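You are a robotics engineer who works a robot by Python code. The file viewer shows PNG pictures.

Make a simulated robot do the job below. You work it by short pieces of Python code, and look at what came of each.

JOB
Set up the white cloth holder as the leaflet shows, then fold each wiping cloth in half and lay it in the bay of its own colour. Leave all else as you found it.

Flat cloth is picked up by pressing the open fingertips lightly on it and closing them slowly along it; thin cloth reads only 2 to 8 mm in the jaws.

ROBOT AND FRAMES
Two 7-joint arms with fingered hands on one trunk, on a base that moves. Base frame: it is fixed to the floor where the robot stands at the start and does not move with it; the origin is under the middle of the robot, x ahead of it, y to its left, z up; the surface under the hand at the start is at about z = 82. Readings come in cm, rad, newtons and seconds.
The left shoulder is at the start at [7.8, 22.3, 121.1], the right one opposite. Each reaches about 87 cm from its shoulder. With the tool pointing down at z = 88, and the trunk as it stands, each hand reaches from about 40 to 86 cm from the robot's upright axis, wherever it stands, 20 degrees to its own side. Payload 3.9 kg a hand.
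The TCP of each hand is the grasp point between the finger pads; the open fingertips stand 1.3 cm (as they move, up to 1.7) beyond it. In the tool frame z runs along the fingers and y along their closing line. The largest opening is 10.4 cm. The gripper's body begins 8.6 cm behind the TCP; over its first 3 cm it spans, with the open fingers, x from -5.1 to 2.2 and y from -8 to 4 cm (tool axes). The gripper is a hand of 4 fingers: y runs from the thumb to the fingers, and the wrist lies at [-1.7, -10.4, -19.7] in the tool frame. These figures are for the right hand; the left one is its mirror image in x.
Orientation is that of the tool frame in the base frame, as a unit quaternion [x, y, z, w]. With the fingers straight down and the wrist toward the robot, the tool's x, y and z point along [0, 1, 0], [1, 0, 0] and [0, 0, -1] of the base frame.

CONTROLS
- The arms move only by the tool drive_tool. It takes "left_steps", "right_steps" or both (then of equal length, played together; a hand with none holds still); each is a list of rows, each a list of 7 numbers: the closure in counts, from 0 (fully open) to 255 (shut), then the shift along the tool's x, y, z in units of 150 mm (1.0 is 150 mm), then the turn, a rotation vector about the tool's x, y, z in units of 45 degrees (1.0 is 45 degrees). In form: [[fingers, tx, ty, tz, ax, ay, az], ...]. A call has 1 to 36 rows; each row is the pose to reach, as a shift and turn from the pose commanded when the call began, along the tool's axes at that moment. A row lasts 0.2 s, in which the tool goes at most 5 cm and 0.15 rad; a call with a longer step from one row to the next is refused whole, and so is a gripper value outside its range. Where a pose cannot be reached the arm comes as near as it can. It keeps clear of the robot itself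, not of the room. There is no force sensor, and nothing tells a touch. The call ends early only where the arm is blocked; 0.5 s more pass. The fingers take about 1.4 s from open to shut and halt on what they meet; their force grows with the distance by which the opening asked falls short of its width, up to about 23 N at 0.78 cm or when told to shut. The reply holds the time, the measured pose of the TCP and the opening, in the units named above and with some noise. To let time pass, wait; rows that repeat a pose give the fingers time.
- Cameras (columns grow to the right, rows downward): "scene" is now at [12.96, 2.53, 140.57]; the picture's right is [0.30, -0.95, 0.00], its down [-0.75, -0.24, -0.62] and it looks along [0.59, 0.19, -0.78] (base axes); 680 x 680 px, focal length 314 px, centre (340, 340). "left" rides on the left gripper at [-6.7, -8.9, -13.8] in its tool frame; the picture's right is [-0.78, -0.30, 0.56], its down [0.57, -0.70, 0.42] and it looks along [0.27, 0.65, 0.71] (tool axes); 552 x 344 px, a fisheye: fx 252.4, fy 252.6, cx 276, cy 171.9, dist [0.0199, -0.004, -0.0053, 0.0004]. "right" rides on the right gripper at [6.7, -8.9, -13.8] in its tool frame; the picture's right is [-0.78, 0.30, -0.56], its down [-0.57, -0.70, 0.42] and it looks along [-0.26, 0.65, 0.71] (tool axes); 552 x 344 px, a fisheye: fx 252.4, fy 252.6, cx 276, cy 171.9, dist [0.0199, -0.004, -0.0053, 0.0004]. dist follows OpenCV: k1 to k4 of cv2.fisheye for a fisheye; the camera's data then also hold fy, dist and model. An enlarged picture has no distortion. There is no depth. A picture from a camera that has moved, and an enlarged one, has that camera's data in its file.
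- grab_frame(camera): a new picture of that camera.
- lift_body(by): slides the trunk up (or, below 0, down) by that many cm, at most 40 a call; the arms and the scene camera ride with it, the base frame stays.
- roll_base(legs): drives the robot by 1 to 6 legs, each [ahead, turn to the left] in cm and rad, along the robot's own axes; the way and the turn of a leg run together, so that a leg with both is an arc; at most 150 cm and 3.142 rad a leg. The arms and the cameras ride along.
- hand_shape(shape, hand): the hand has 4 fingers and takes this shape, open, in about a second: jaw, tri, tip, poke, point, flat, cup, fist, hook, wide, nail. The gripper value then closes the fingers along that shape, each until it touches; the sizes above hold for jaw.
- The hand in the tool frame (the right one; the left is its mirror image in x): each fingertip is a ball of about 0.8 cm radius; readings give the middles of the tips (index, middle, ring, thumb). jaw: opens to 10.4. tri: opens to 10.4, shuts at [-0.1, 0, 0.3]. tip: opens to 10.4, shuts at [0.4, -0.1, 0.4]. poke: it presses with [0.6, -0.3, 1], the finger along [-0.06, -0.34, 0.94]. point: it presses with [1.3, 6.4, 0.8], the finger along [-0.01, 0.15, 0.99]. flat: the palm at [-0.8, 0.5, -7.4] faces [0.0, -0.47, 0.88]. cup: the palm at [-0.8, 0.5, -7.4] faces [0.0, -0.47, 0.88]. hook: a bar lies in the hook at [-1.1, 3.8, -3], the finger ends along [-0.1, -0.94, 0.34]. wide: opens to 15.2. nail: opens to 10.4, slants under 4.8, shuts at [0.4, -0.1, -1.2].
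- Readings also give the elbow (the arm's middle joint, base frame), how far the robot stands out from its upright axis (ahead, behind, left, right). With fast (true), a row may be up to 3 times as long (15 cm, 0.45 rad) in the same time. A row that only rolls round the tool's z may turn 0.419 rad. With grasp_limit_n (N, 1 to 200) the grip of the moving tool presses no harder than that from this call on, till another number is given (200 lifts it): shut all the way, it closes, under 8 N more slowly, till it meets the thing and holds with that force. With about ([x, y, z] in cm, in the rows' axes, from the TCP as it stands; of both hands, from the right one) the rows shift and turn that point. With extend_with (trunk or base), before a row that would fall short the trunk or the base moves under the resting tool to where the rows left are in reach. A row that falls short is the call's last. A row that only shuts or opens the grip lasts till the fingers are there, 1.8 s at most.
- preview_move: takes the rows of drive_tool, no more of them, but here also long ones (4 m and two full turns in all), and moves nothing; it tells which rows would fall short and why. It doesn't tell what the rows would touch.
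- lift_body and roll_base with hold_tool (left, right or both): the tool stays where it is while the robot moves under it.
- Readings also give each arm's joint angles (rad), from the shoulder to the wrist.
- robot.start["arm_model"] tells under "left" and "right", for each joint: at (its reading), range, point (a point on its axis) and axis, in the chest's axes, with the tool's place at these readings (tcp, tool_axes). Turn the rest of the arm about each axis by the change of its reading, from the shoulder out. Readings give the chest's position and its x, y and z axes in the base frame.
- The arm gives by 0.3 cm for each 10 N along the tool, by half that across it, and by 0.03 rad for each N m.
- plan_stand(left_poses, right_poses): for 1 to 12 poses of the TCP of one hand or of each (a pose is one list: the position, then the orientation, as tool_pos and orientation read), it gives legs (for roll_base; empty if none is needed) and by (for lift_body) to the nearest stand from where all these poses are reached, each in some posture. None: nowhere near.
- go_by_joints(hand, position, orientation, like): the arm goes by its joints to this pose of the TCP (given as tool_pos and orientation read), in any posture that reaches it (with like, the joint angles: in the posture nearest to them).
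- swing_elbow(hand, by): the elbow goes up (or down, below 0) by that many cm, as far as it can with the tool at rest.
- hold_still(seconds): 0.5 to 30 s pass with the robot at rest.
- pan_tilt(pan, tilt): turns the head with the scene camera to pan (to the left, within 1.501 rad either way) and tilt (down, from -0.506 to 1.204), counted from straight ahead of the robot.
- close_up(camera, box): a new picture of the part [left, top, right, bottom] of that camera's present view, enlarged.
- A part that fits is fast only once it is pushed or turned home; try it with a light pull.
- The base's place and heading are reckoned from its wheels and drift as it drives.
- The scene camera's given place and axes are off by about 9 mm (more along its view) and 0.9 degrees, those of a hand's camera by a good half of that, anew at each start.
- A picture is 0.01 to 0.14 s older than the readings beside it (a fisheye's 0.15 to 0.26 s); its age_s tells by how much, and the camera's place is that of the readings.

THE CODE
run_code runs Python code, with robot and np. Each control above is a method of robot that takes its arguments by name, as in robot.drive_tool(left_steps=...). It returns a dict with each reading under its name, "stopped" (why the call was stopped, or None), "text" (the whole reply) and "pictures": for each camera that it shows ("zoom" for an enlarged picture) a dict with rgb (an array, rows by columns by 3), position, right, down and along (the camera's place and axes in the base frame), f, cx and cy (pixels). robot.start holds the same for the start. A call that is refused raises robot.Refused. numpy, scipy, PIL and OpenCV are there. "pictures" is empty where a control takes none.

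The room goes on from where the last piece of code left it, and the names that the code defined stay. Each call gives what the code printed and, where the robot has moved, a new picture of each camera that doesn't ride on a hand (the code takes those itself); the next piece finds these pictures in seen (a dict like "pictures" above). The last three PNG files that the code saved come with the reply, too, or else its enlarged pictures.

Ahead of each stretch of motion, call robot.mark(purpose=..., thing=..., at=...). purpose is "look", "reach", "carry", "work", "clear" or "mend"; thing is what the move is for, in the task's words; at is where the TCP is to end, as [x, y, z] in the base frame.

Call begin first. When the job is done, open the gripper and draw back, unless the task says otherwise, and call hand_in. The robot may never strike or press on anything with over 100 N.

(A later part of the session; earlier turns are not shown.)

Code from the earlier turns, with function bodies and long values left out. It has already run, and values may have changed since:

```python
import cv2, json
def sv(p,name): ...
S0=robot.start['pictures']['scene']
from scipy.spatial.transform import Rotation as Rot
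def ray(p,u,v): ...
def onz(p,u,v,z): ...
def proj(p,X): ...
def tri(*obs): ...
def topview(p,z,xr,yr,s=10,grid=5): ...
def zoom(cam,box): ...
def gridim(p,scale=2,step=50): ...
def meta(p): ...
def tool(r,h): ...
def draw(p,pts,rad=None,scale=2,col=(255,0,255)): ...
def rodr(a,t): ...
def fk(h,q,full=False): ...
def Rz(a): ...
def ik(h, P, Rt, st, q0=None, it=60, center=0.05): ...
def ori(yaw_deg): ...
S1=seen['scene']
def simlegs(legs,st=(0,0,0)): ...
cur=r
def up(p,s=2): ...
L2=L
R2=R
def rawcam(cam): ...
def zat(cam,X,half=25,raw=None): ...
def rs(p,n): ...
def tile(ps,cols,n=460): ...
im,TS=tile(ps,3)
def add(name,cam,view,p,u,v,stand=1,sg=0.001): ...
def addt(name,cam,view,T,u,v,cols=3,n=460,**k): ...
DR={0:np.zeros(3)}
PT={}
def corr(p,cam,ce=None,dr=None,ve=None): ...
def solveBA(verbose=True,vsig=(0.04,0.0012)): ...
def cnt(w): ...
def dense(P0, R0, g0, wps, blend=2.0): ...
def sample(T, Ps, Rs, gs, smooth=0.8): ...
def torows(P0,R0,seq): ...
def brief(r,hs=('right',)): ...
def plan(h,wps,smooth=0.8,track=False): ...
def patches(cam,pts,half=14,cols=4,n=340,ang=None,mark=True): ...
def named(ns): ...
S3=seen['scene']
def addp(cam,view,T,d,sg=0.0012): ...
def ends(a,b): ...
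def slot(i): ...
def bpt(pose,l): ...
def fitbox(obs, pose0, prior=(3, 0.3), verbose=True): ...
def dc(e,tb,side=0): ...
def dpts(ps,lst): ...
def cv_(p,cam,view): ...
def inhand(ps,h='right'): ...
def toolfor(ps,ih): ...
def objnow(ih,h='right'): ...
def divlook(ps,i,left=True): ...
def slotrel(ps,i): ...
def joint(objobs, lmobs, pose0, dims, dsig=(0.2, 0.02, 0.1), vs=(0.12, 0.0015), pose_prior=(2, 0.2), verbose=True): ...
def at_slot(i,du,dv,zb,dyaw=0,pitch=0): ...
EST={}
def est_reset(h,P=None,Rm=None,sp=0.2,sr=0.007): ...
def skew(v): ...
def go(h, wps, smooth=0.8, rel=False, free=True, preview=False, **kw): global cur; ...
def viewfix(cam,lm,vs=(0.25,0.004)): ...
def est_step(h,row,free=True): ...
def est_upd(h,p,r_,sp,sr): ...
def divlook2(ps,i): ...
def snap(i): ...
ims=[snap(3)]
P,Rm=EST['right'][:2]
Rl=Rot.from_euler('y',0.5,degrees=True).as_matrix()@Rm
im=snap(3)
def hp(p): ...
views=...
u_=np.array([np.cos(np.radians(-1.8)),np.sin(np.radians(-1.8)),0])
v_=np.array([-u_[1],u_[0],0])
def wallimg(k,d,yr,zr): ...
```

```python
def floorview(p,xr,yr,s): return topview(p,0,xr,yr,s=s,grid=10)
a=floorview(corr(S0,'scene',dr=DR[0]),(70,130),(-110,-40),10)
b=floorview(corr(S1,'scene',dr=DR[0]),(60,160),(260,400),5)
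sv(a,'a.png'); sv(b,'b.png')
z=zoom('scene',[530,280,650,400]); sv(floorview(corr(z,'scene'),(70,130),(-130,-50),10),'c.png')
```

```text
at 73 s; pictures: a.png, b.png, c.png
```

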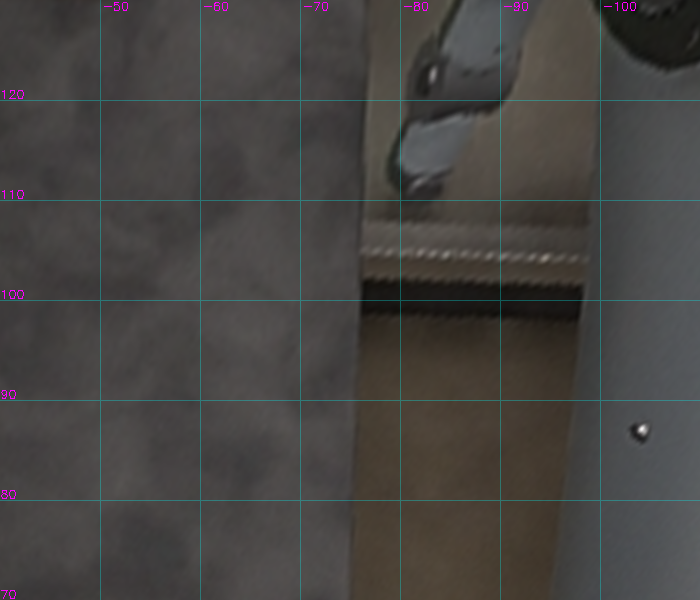

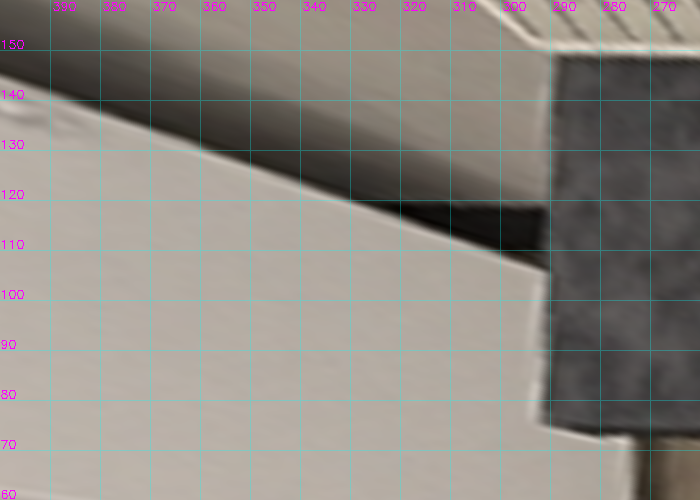

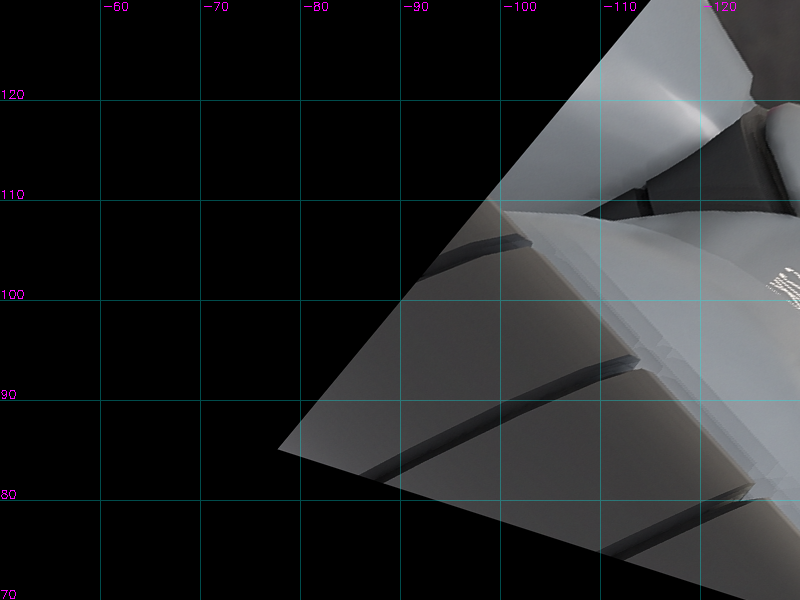

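```python
solveBA(vsig=(0.15,0.002),verbose=False)
LB={}
for k,nm in (('B','blue'),('G','green'),('Y','yellow'),('R','red')):
    a_,b_=PT[k+'L'],PT[k+'R']; LB[nm]=(a_+b_)/2; d=a_-b_; print(nm,LB[nm],np.degrees(np.arctan2(-d[0],d[1])),np.linalg.norm(d))
TA_=-1.8; Rlab=ori(TA_)
P=EST['right'][0]; c=LB['blue']
robot.mark(purpose='reach',thing='blue label',at=[float(c[0]),float(c[1]),89.4])
wps=[(P+[0,0,0.2],None,cnt(2.3),0.1),(P+[0,0,5.5],None,None,2.5),([81,22,96.5],ori(70),None),([c[0],c[1]+3,96.5],Rlab,None),([c[0],c[1],94.3],Rlab,None,2.5)]
go('right',wps,preview=True)
```

```text
blue [ 82.05 -14.04  91.43] -2.0069677057125266 9.828737178221003
green [ 66.01 -13.49  91.44] -2.410517593238621 9.721555593226576
yellow [ 90.14 -14.29  91.43] -2.3389343021018005 9.761518308076544
red [ 74.03 -13.74  91.44] -2.4423102132358805 9.78821367212247
22 every row is in reach
at 73 s; pictures: scene
```

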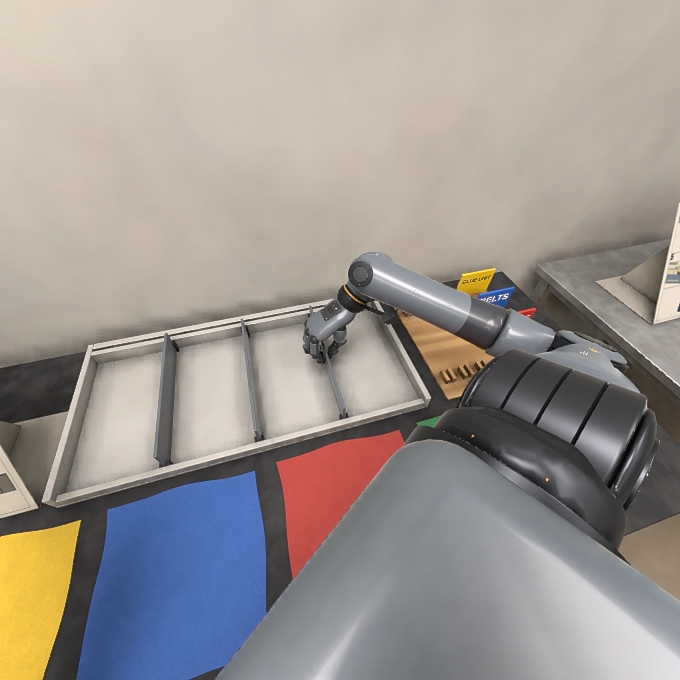

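```python
go('right',wps)
im,TA1=patches('right',named(['BL','BR','RL','RR','YL','YR','cBR','F3R']),half=18); sv(im,'a.png')
sv(up(rawcam('right')),'b.png')
im,T=patches('scene',dpts(at_slot(3,0,0,82.3),[('n','t',0),('f','t',0)])+[('k2L',PT['k1L']-17*v_),('k2R',PT['k1R']-17*v_),('k3L',PT['k1L']-34*v_),('k3R',PT['k1R']-34*v_),('k4L',PT['k1L']-51*v_)]+named(['k1R']),half=12); sv(im,'c.png'); TK=T
```

```text
t 77.6 stopped None chest [24.92, 41.53, 120.97]
right [ 82.04 -13.99  94.27] rpy [ 0.08 -0.08 -1.94] w 2.23 elbow [40.06, -0.86, 108.62] q [-0.707, 0.841, 0.99, 1.649, 1.185, -1.154, -0.161]
   tips [[0.76, 1.86, 0.34], [-1.12, 1.94, 0.4], [-3.12, 1.91, 0.04], [0.05, -2.14, 0.32]]
["right joints allow a turn about the tool's z of: [1.92, -1.396]"]
    right meas-cmd [-0.01  0.05 -0.03] [ 0.08 -0.08 -0.14]
at 78 s; pictures: scene, a.png, b.png, c.png
```

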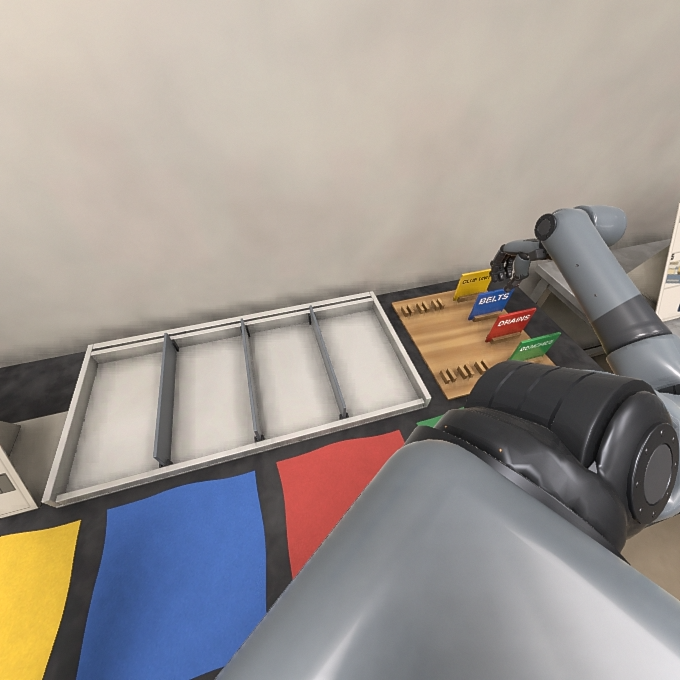

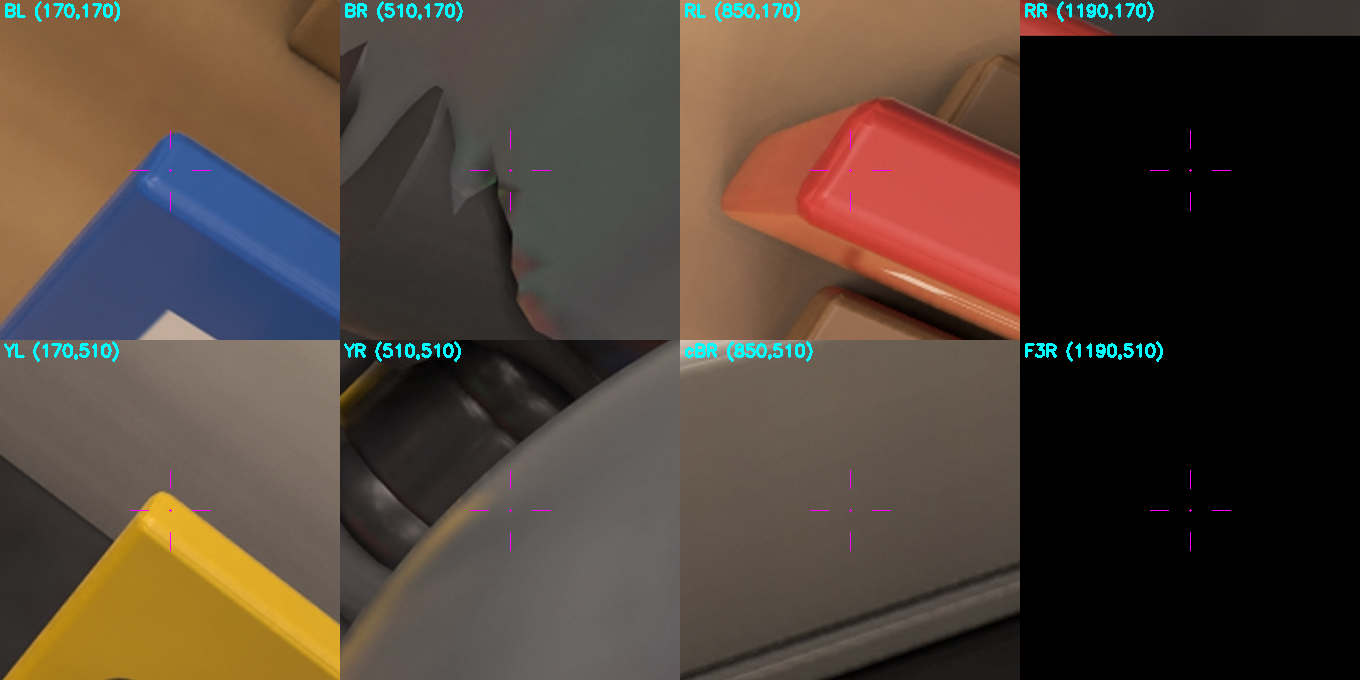

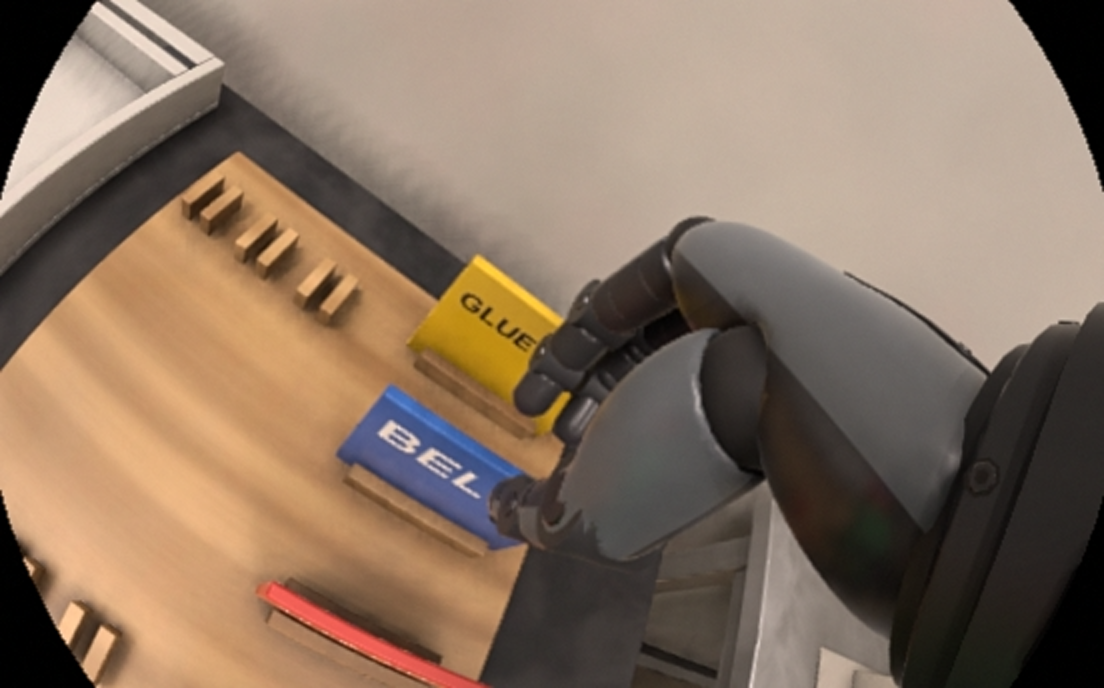

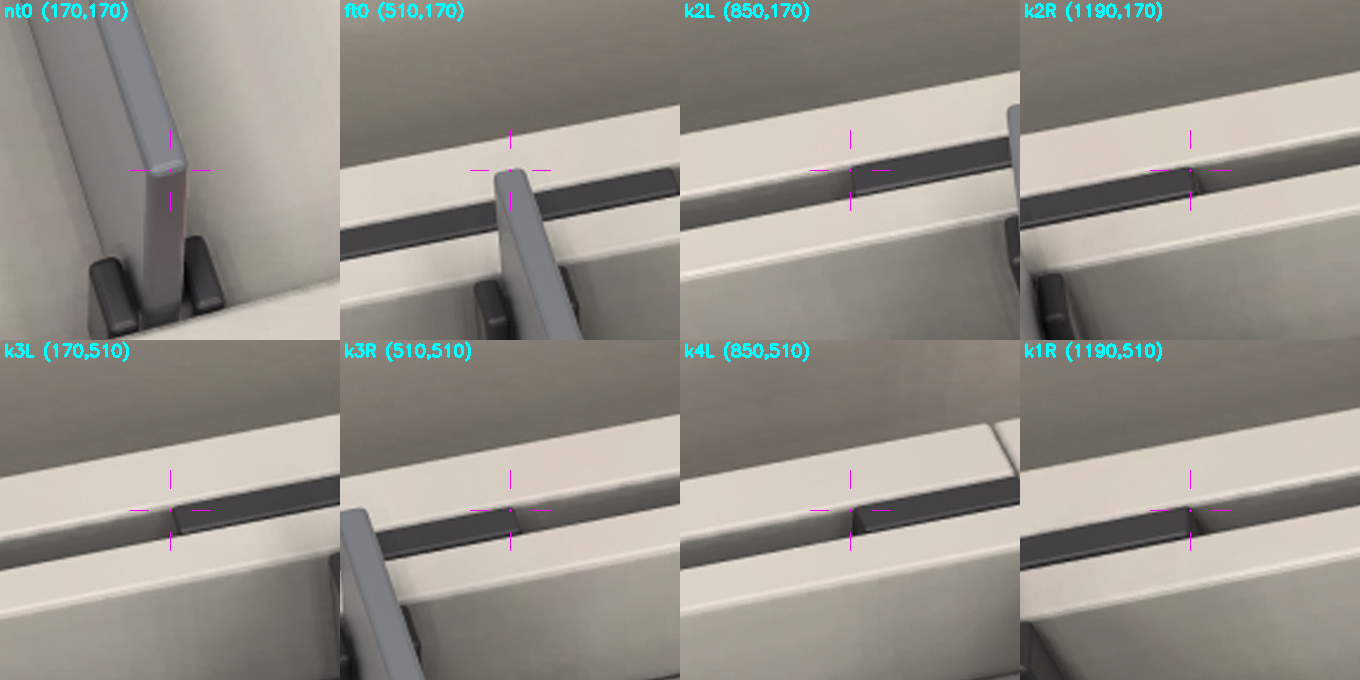

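```python
for nm,d in (('k2L',PT['k1L']-17*v_),('k2R',PT['k1R']-17*v_),('k3L',PT['k1L']-34*v_),('k3R',PT['k1R']-34*v_),('k4L',PT['k1L']-51*v_)): PT[nm]=d
def grip_label(c):
    go('right',[([c[0],c[1],89.5],Rlab,None,2),([c[0],c[1],89.5],Rlab,cnt(1.2),1),([c[0],c[1],89.5],Rlab,255,1)],smooth=0.6,free=False)
grip_label(LB['blue']+[0.05,0.05,0])
sv(up(rawcam('right')),'a.png')
def pocket(i):
    a_=PT['k%dR'%(i-1)]; b_=PT['k%dL'%i]; return (a_+b_)/2-0.35*u_
print([pocket(i) for i in (1,2,3,4)])
zc=corr(TK['k1R'],'scene'); print('gap edges',[onz(zc,u,v,85.65)@u_ for u,v in ((1280,488),(1280,520),(1280,565),(1280,426))])
```

```text
t 80.1 stopped None chest [24.92, 41.52, 120.97]
right [ 82.15 -14.21  89.38] rpy [ 0.24 -0.08 -1.62] w 0.58 elbow [40.12, 0.2, 106.96] q [-0.663, 0.798, 0.906, 1.59, 1.15, -1.07, -0.209]
   tips [[0.89, 0.95, 0.33], [-1.07, 0.85, 0.27], [-3.05, 0.77, 0.01], [-0.05, -0.82, 0.08]]
["right joints allow a turn about the tool's z of: [2.269, -1.222]"]
    right meas-cmd [ 0.05 -0.22 -0.12] [ 0.24 -0.08  0.18]
[array([97.45, 73.16, 85.58]), array([96.9 , 56.15, 85.57]), array([96.37, 39.16, 85.57]), array([95.84, 22.16, 85.57])]
gap edges [np.float64(95.46654650101534), np.float64(94.69184178422547), np.float64(93.61887679350168), np.float64(96.99600451129785)]
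at 80 s; pictures: scene, a.png
```

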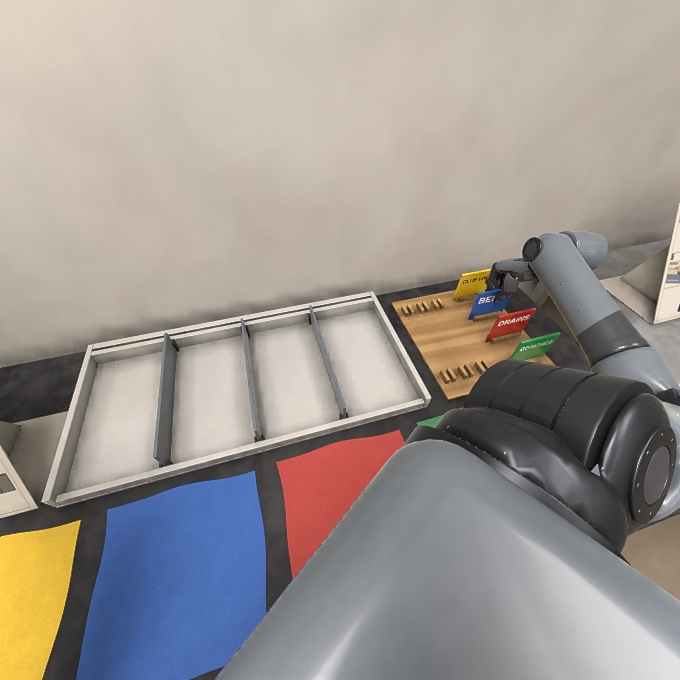

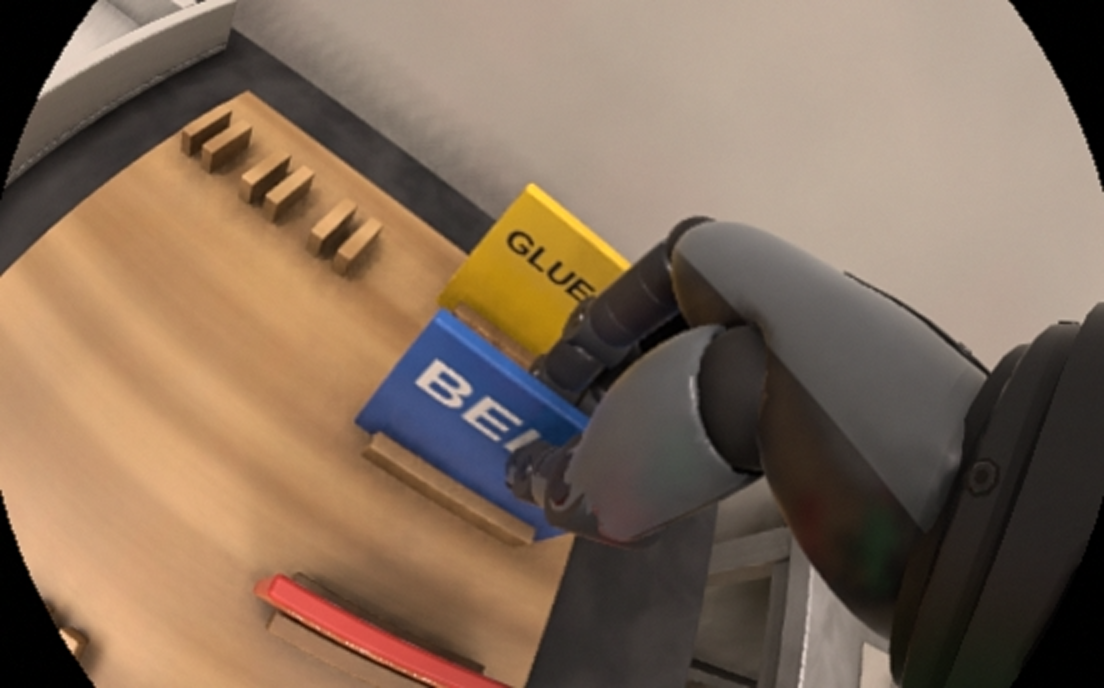

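```python
LW,LT,LH=9.9,0.55,8.95
pk=pocket(1); P0=EST['right'][0]
robot.mark(purpose='carry',thing='blue label',at=[float(pk[0]),float(pk[1]),89.4])
Rp=ori(TA_+4)
wps=[(P0+[0,0,3],None,None,1.5),(P0+[0.5,2,8],None,None,3),([88,25,97.5],Rp,None),([pk[0]-1.5,pk[1]-6,97.5],None,None),([pk[0]-0.2,pk[1],95.5],None,None,3),([pk[0]-0.1,pk[1],94],None,None,1.5)]
go('right',wps,preview=True)
```

```text
30 every row is in reach
at 80 s; pictures: scene
```

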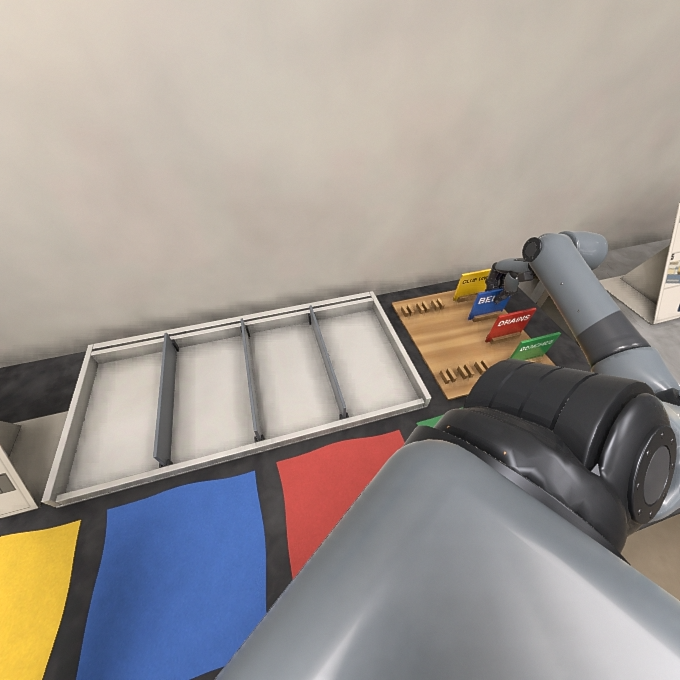

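```python
print('leaflet top right',tri((corr(L2,'left'),255,31),(corr(S0,'scene',dr=DR[0]),121,141),(corr(S1,'scene',dr=DR[0]),554,233)))
print('leaflet bottom right',onz(corr(L2,'left'),333,218,81.8))
print('camera there',np.array([pk[0],pk[1],89.4])+Rp@np.array([6.7,-8.9,-13.8]))
```

```text
leaflet top right (array([ 80.76,  86.08, 108.26]), [0.14, 0.11, 0.22])
leaflet bottom right [65.87 87.01 81.8 ]
camera there [ 88.3   79.51 103.2 ]
at 80 s; pictures: none, as the robot has not moved
```

```python
go('right',wps)
R5=rawcam('right'); sv(up(R5),'a.png'); sv(up(zoom('scene',[70,280,190,400])),'b.png'); sv(up(zoom('left',[330,0,470,110])),'c.png')
```

```text
t 86.4 stopped None chest [24.97, 41.52, 120.93]
right [97.25 72.92 93.93] rpy [ 0.16 -0.33  2.27] w 0.53 elbow [66.82, 42.47, 112.72] q [1.196, 0.227, -0.885, 0.752, 0.424, -1.285, 1.232]
   tips [[0.89, 0.95, 0.33], [-1.07, 0.85, 0.27], [-3.0, 0.74, 0.01], [0.04, -0.8, 0.18]]
["right joints allow a turn about the tool's z of: [0.175, -1.222]"]
    right meas-cmd [-0.1  -0.24 -0.07] [ 0.17 -0.32  0.07]
at 86 s; pictures: scene, a.png, b.png, c.png
```

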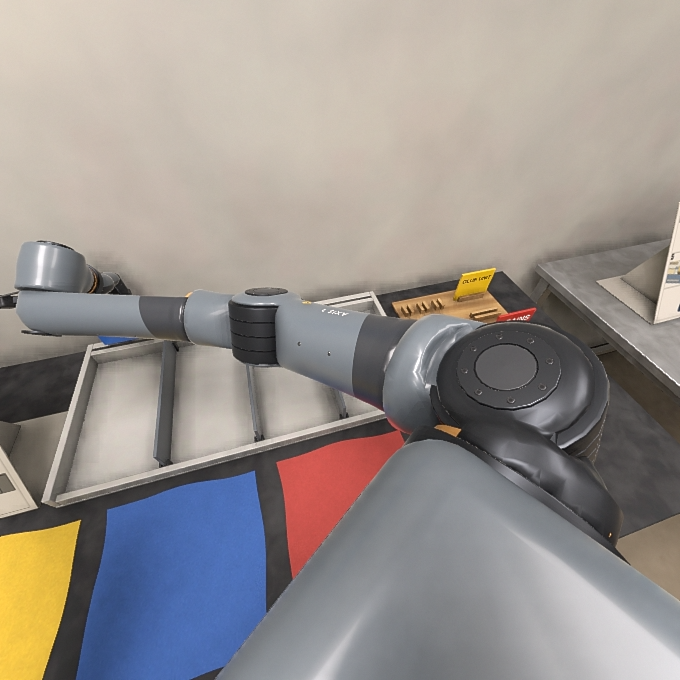

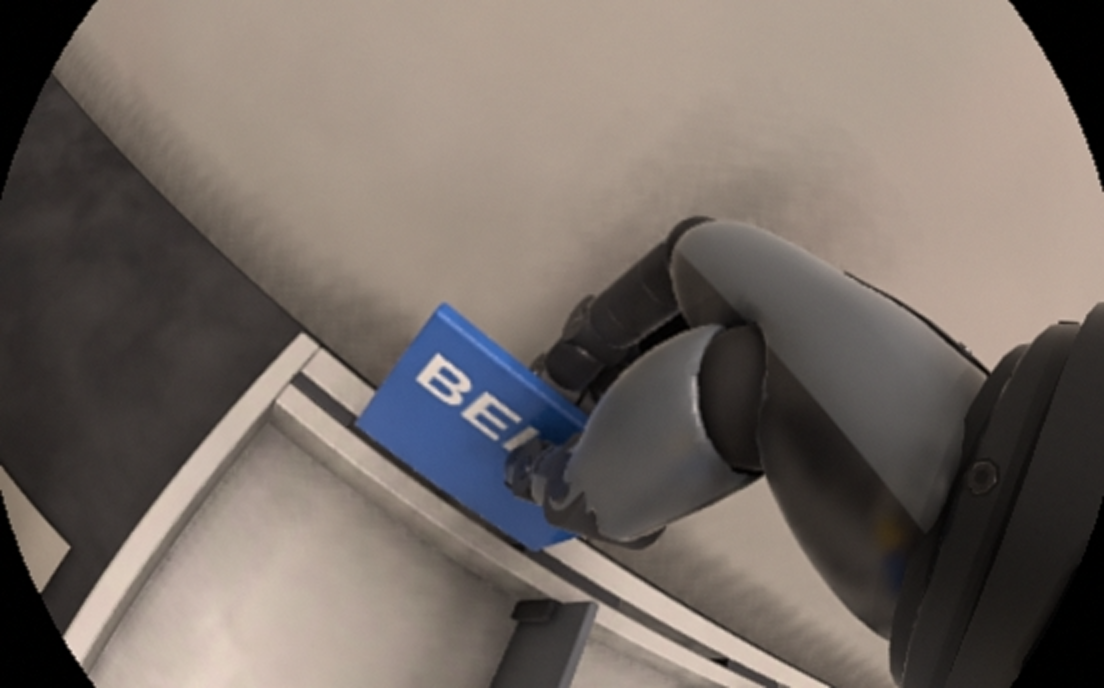

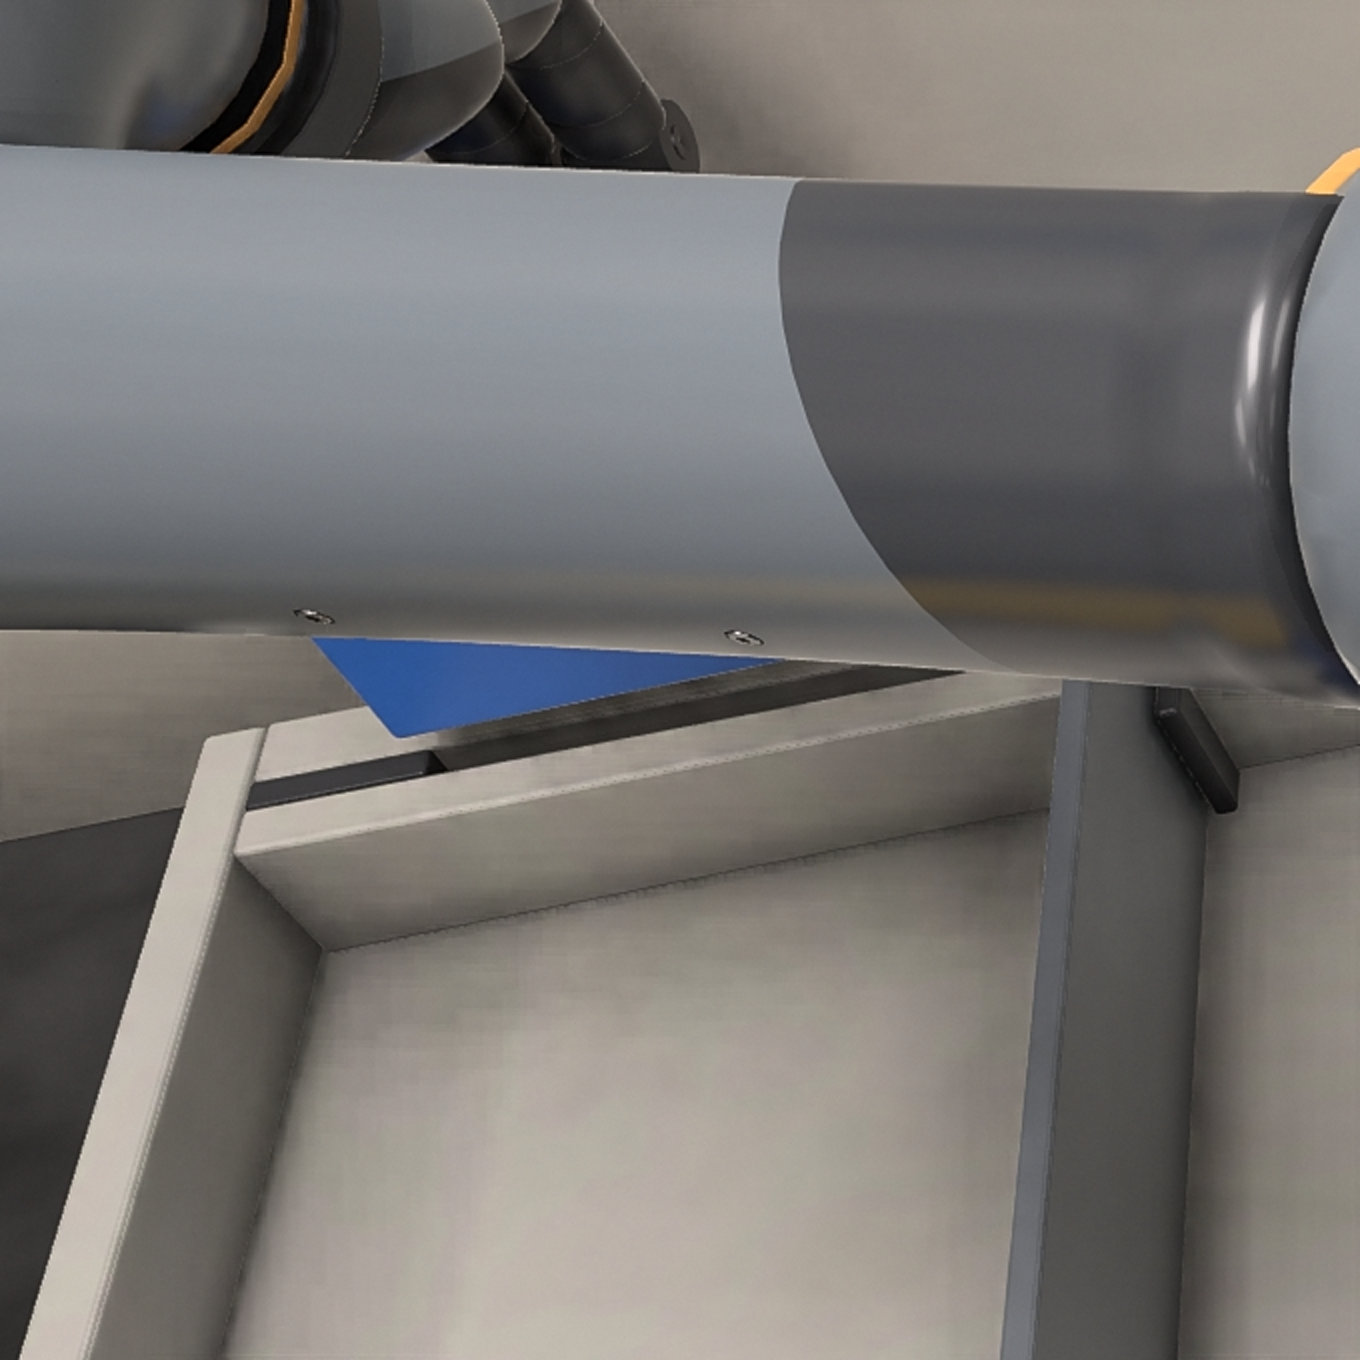

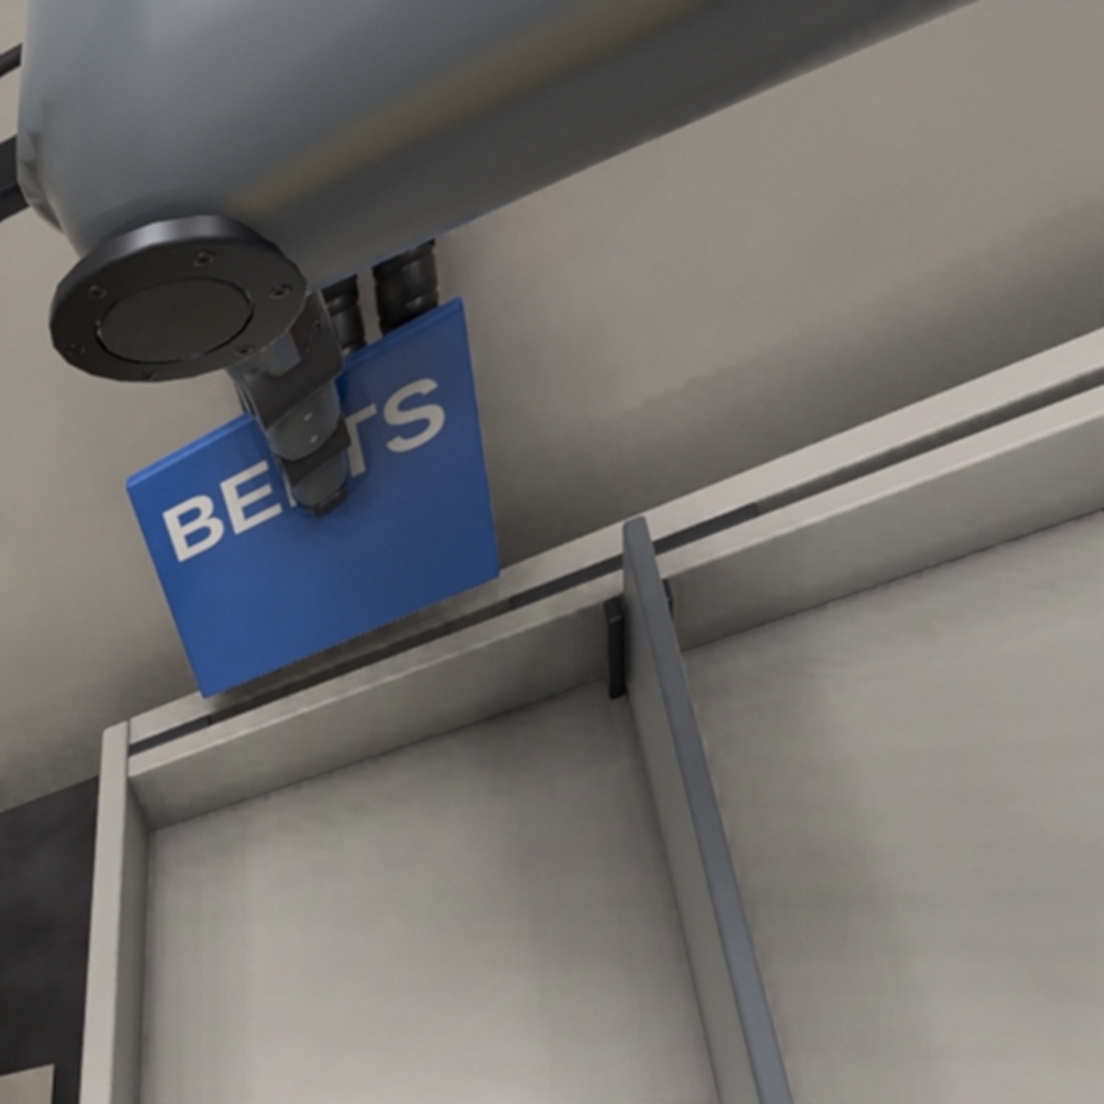

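```python
LD=np.array([LT,LW,LH]); LC={'TL':(0,1,1),'TR':(0,-1,1),'BL':(-1,1,-1),'BR':(-1,-1,-1)}
def lpts(ps,ks): return [(k,bpt(ps,np.array(LC[k])*LD/2)) for k in ks]
def at_pocket(i,du,dv,zb):
    p=pocket(i)+(du+0.02)*u_+dv*v_; p[2]=zb+LD[2]/2; return (p,Rz(np.radians(TA_)))
def pockrel(ps,i):
    for sy in (1,-1):
        X=bpt(ps,np.array([0,sy,-1])*LD/2); d=X-at_pocket(i,0,0,0)[0]; print('LR'[sy<0],'du %.2f dv %.2f z %.2f'%(d@u_,d@v_,X[2]))
def lablook(ps,i,left=True):
    ks=['k%dR'%(i-1),'k%dL'%i]
    nxt='k%dR'%i if i<4 else 'cBR'
    im1,TA=patches('right',lpts(ps,['TL','BL','BR'])+named(['cBL' if i==1 else 'k%dL'%(i-1)])+named(ks+[nxt]),half=16); sv(im1,'a.png')
    im3,TC=patches('scene',lpts(ps,['TL','TR','BL','BR'])+named(ks+['cBL']),half=10); sv(im3,'b.png'); TB=None
    if left: im2,TB=patches('left',lpts(ps,['TL','TR','BL','BR'])+named(ks+['cBL','k1R']),half=12); sv(im2,'c.png')
    return TA,TB,TC
P,Rm=tool(cur,'right')
ps=(P+[0,0,1.93-LH/2],Rz(np.radians(TA_)))
TA,TB,TC=lablook(ps,1)
```

```text
at 86 s; pictures: a.png, b.png, c.png
```

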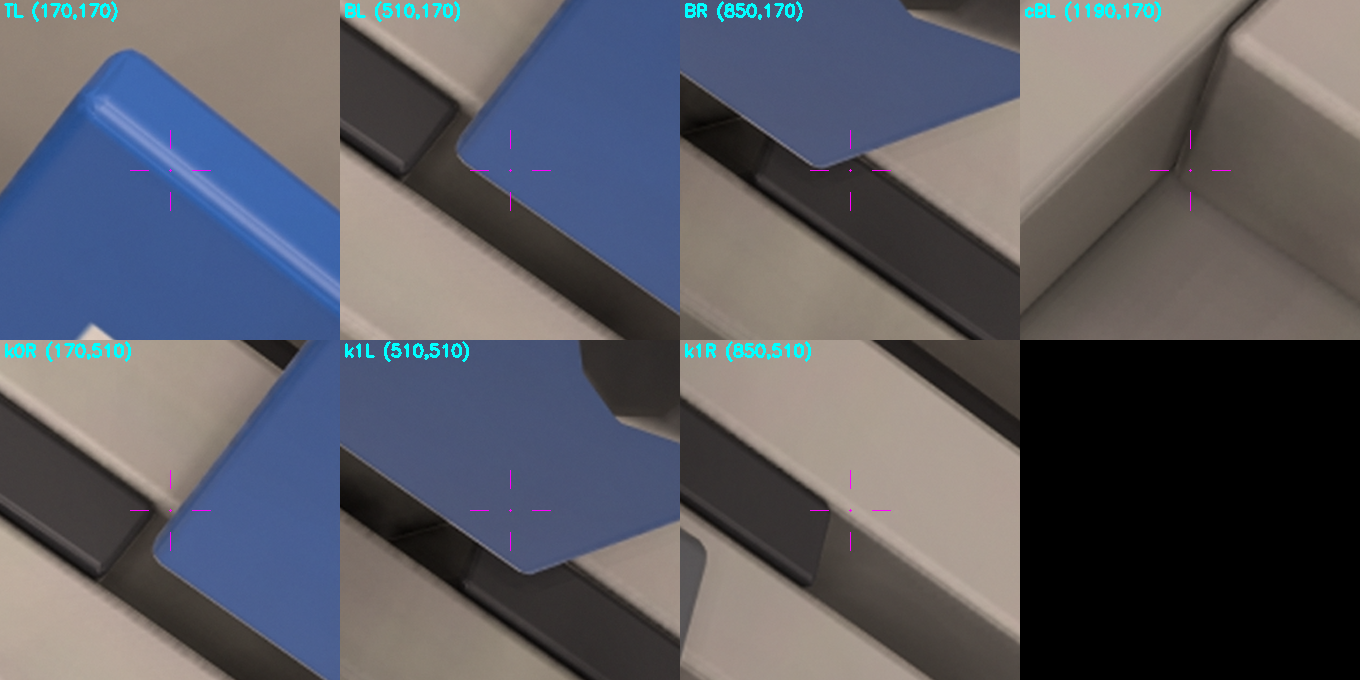

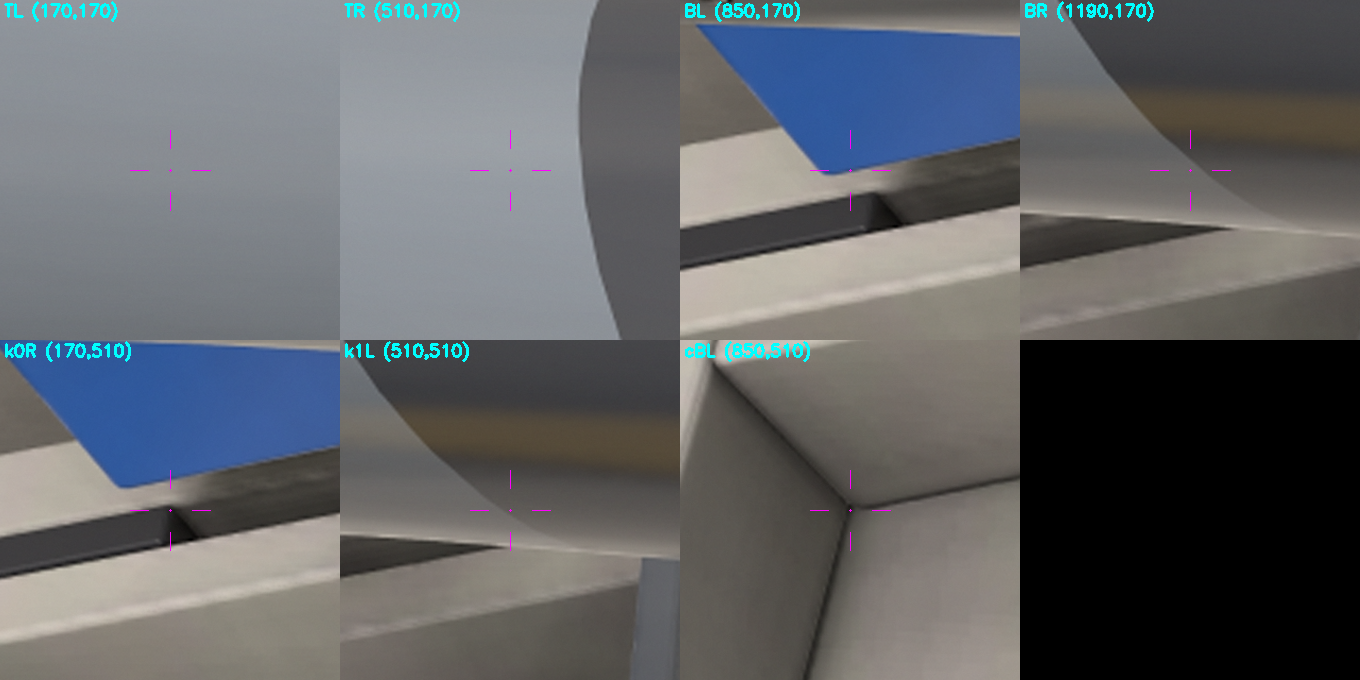

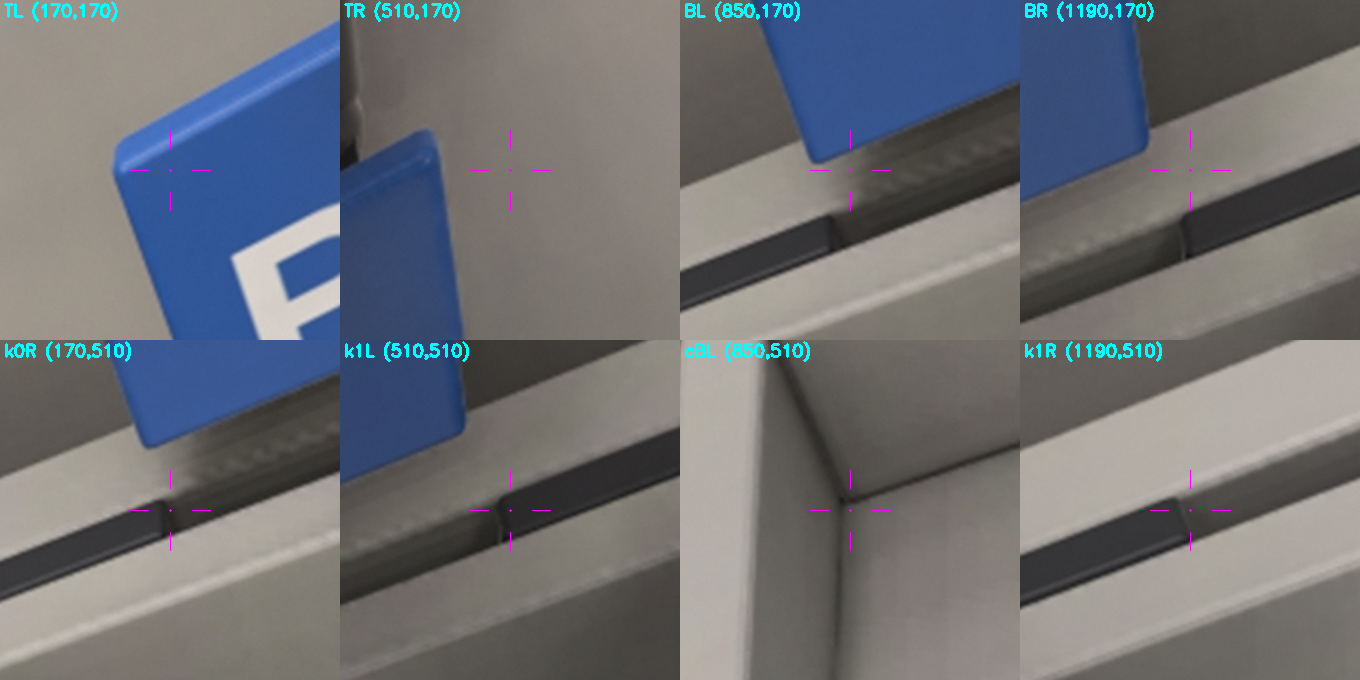

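```python
oo=[('right',TA['TL'],104,70,LC['TL']),('right',TA['BL'],453,155,LC['BL']),('right',TA['BR'],820,169,LC['BR']),
('scene',TC['BL'],825,177,LC['BL']),('left',TB['TL'],117,154,LC['TL']),('left',TB['TR'],436,142,LC['TR']),('left',TB['BL'],812,166,LC['BL']),('left',TB['BR'],1149,150,LC['BR'])]
lo=[('right',TA['k0R'],155,508,PT['k0R']),('right',TA['k1R'],831,503,PT['k1R']),('right',TA['cBL'],1178,172,PT['cBL']),('right',TA['k1L'],462,587,PT['k1L']-0.7*u_),('right',TA['k0R'],100,576,PT['k0R']-0.7*u_),
('scene',TC['k0R'],172,507,PT['k0R']),('scene',TC['cBL'],850,508,PT['cBL']),
('left',TB['k0R'],165,499,PT['k0R']),('left',TB['k1L'],499,496,PT['k1L']),('left',TB['cBL'],843,502,PT['cBL']),('left',TB['k1R'],1178,496,PT['k1R'])]
ps1,dm=joint(oo,lo,ps,LD,dsig=(0.03,0.2,0.2)); LD=dm; pockrel(ps1,1)
```

```text
pose [97.34 73.29 91.56] [-1.25  3.18 -2.28] dims [0.55 9.93 8.89]
  res [0.02 0.01 0.01 0.05 0.03 0.02 0.03 0.03 0.02 0.04 0.02 0.04 0.01 0.02 0.03 0.04 0.02 0.04 0.01]
  sd [0.06 0.02 0.05] [0.16 0.66 0.27] [0.03 0.03 0.07]
  ve {'left': (array([ 0.06,  0.12, -0.  ]), array([-0.02,  0.03,  0.04])), 'right': (array([ 0.15, -0.01, -0.07]), array([-0.  ,  0.02,  0.01])), 'scene': (array([-0.02,  0.  , -0.02]), array([ 0.  , -0.01, -0.02]))}
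L du -0.34 dv 5.00 z 87.02
R du -0.41 dv -4.93 z 87.23
at 86 s; pictures: none, as the robot has not moved
```

```python
IH=inhand(ps1); IHL=IH
go('right',[(*toolfor(at_pocket(1,0,0,86.0),IH),None,0.5)],smooth=0.5,rel=True)
TA,TB,TC=lablook(at_pocket(1,0,0,86.0),1)
```

```text
t 87.6 stopped None chest [24.97, 41.52, 120.93]
right [97.29 72.66 92.74] rpy [ 0.89 -3.26  2.81] w 0.53 elbow [66.67, 40.96, 111.08] q [1.134, 0.257, -0.902, 0.834, 0.356, -1.26, 1.283]
   tips [[0.89, 0.95, 0.33], [-1.07, 0.85, 0.27], [-3.0, 0.74, 0.01], [0.04, -0.8, 0.18]]
["right joints allow a turn about the tool's z of: [0.349, -1.396]"]
    right meas-cmd [-0.02 -0.28 -0.13] [-0.11  0.04  0.18]
at 88 s; pictures: scene, a.png, b.png, c.png
```

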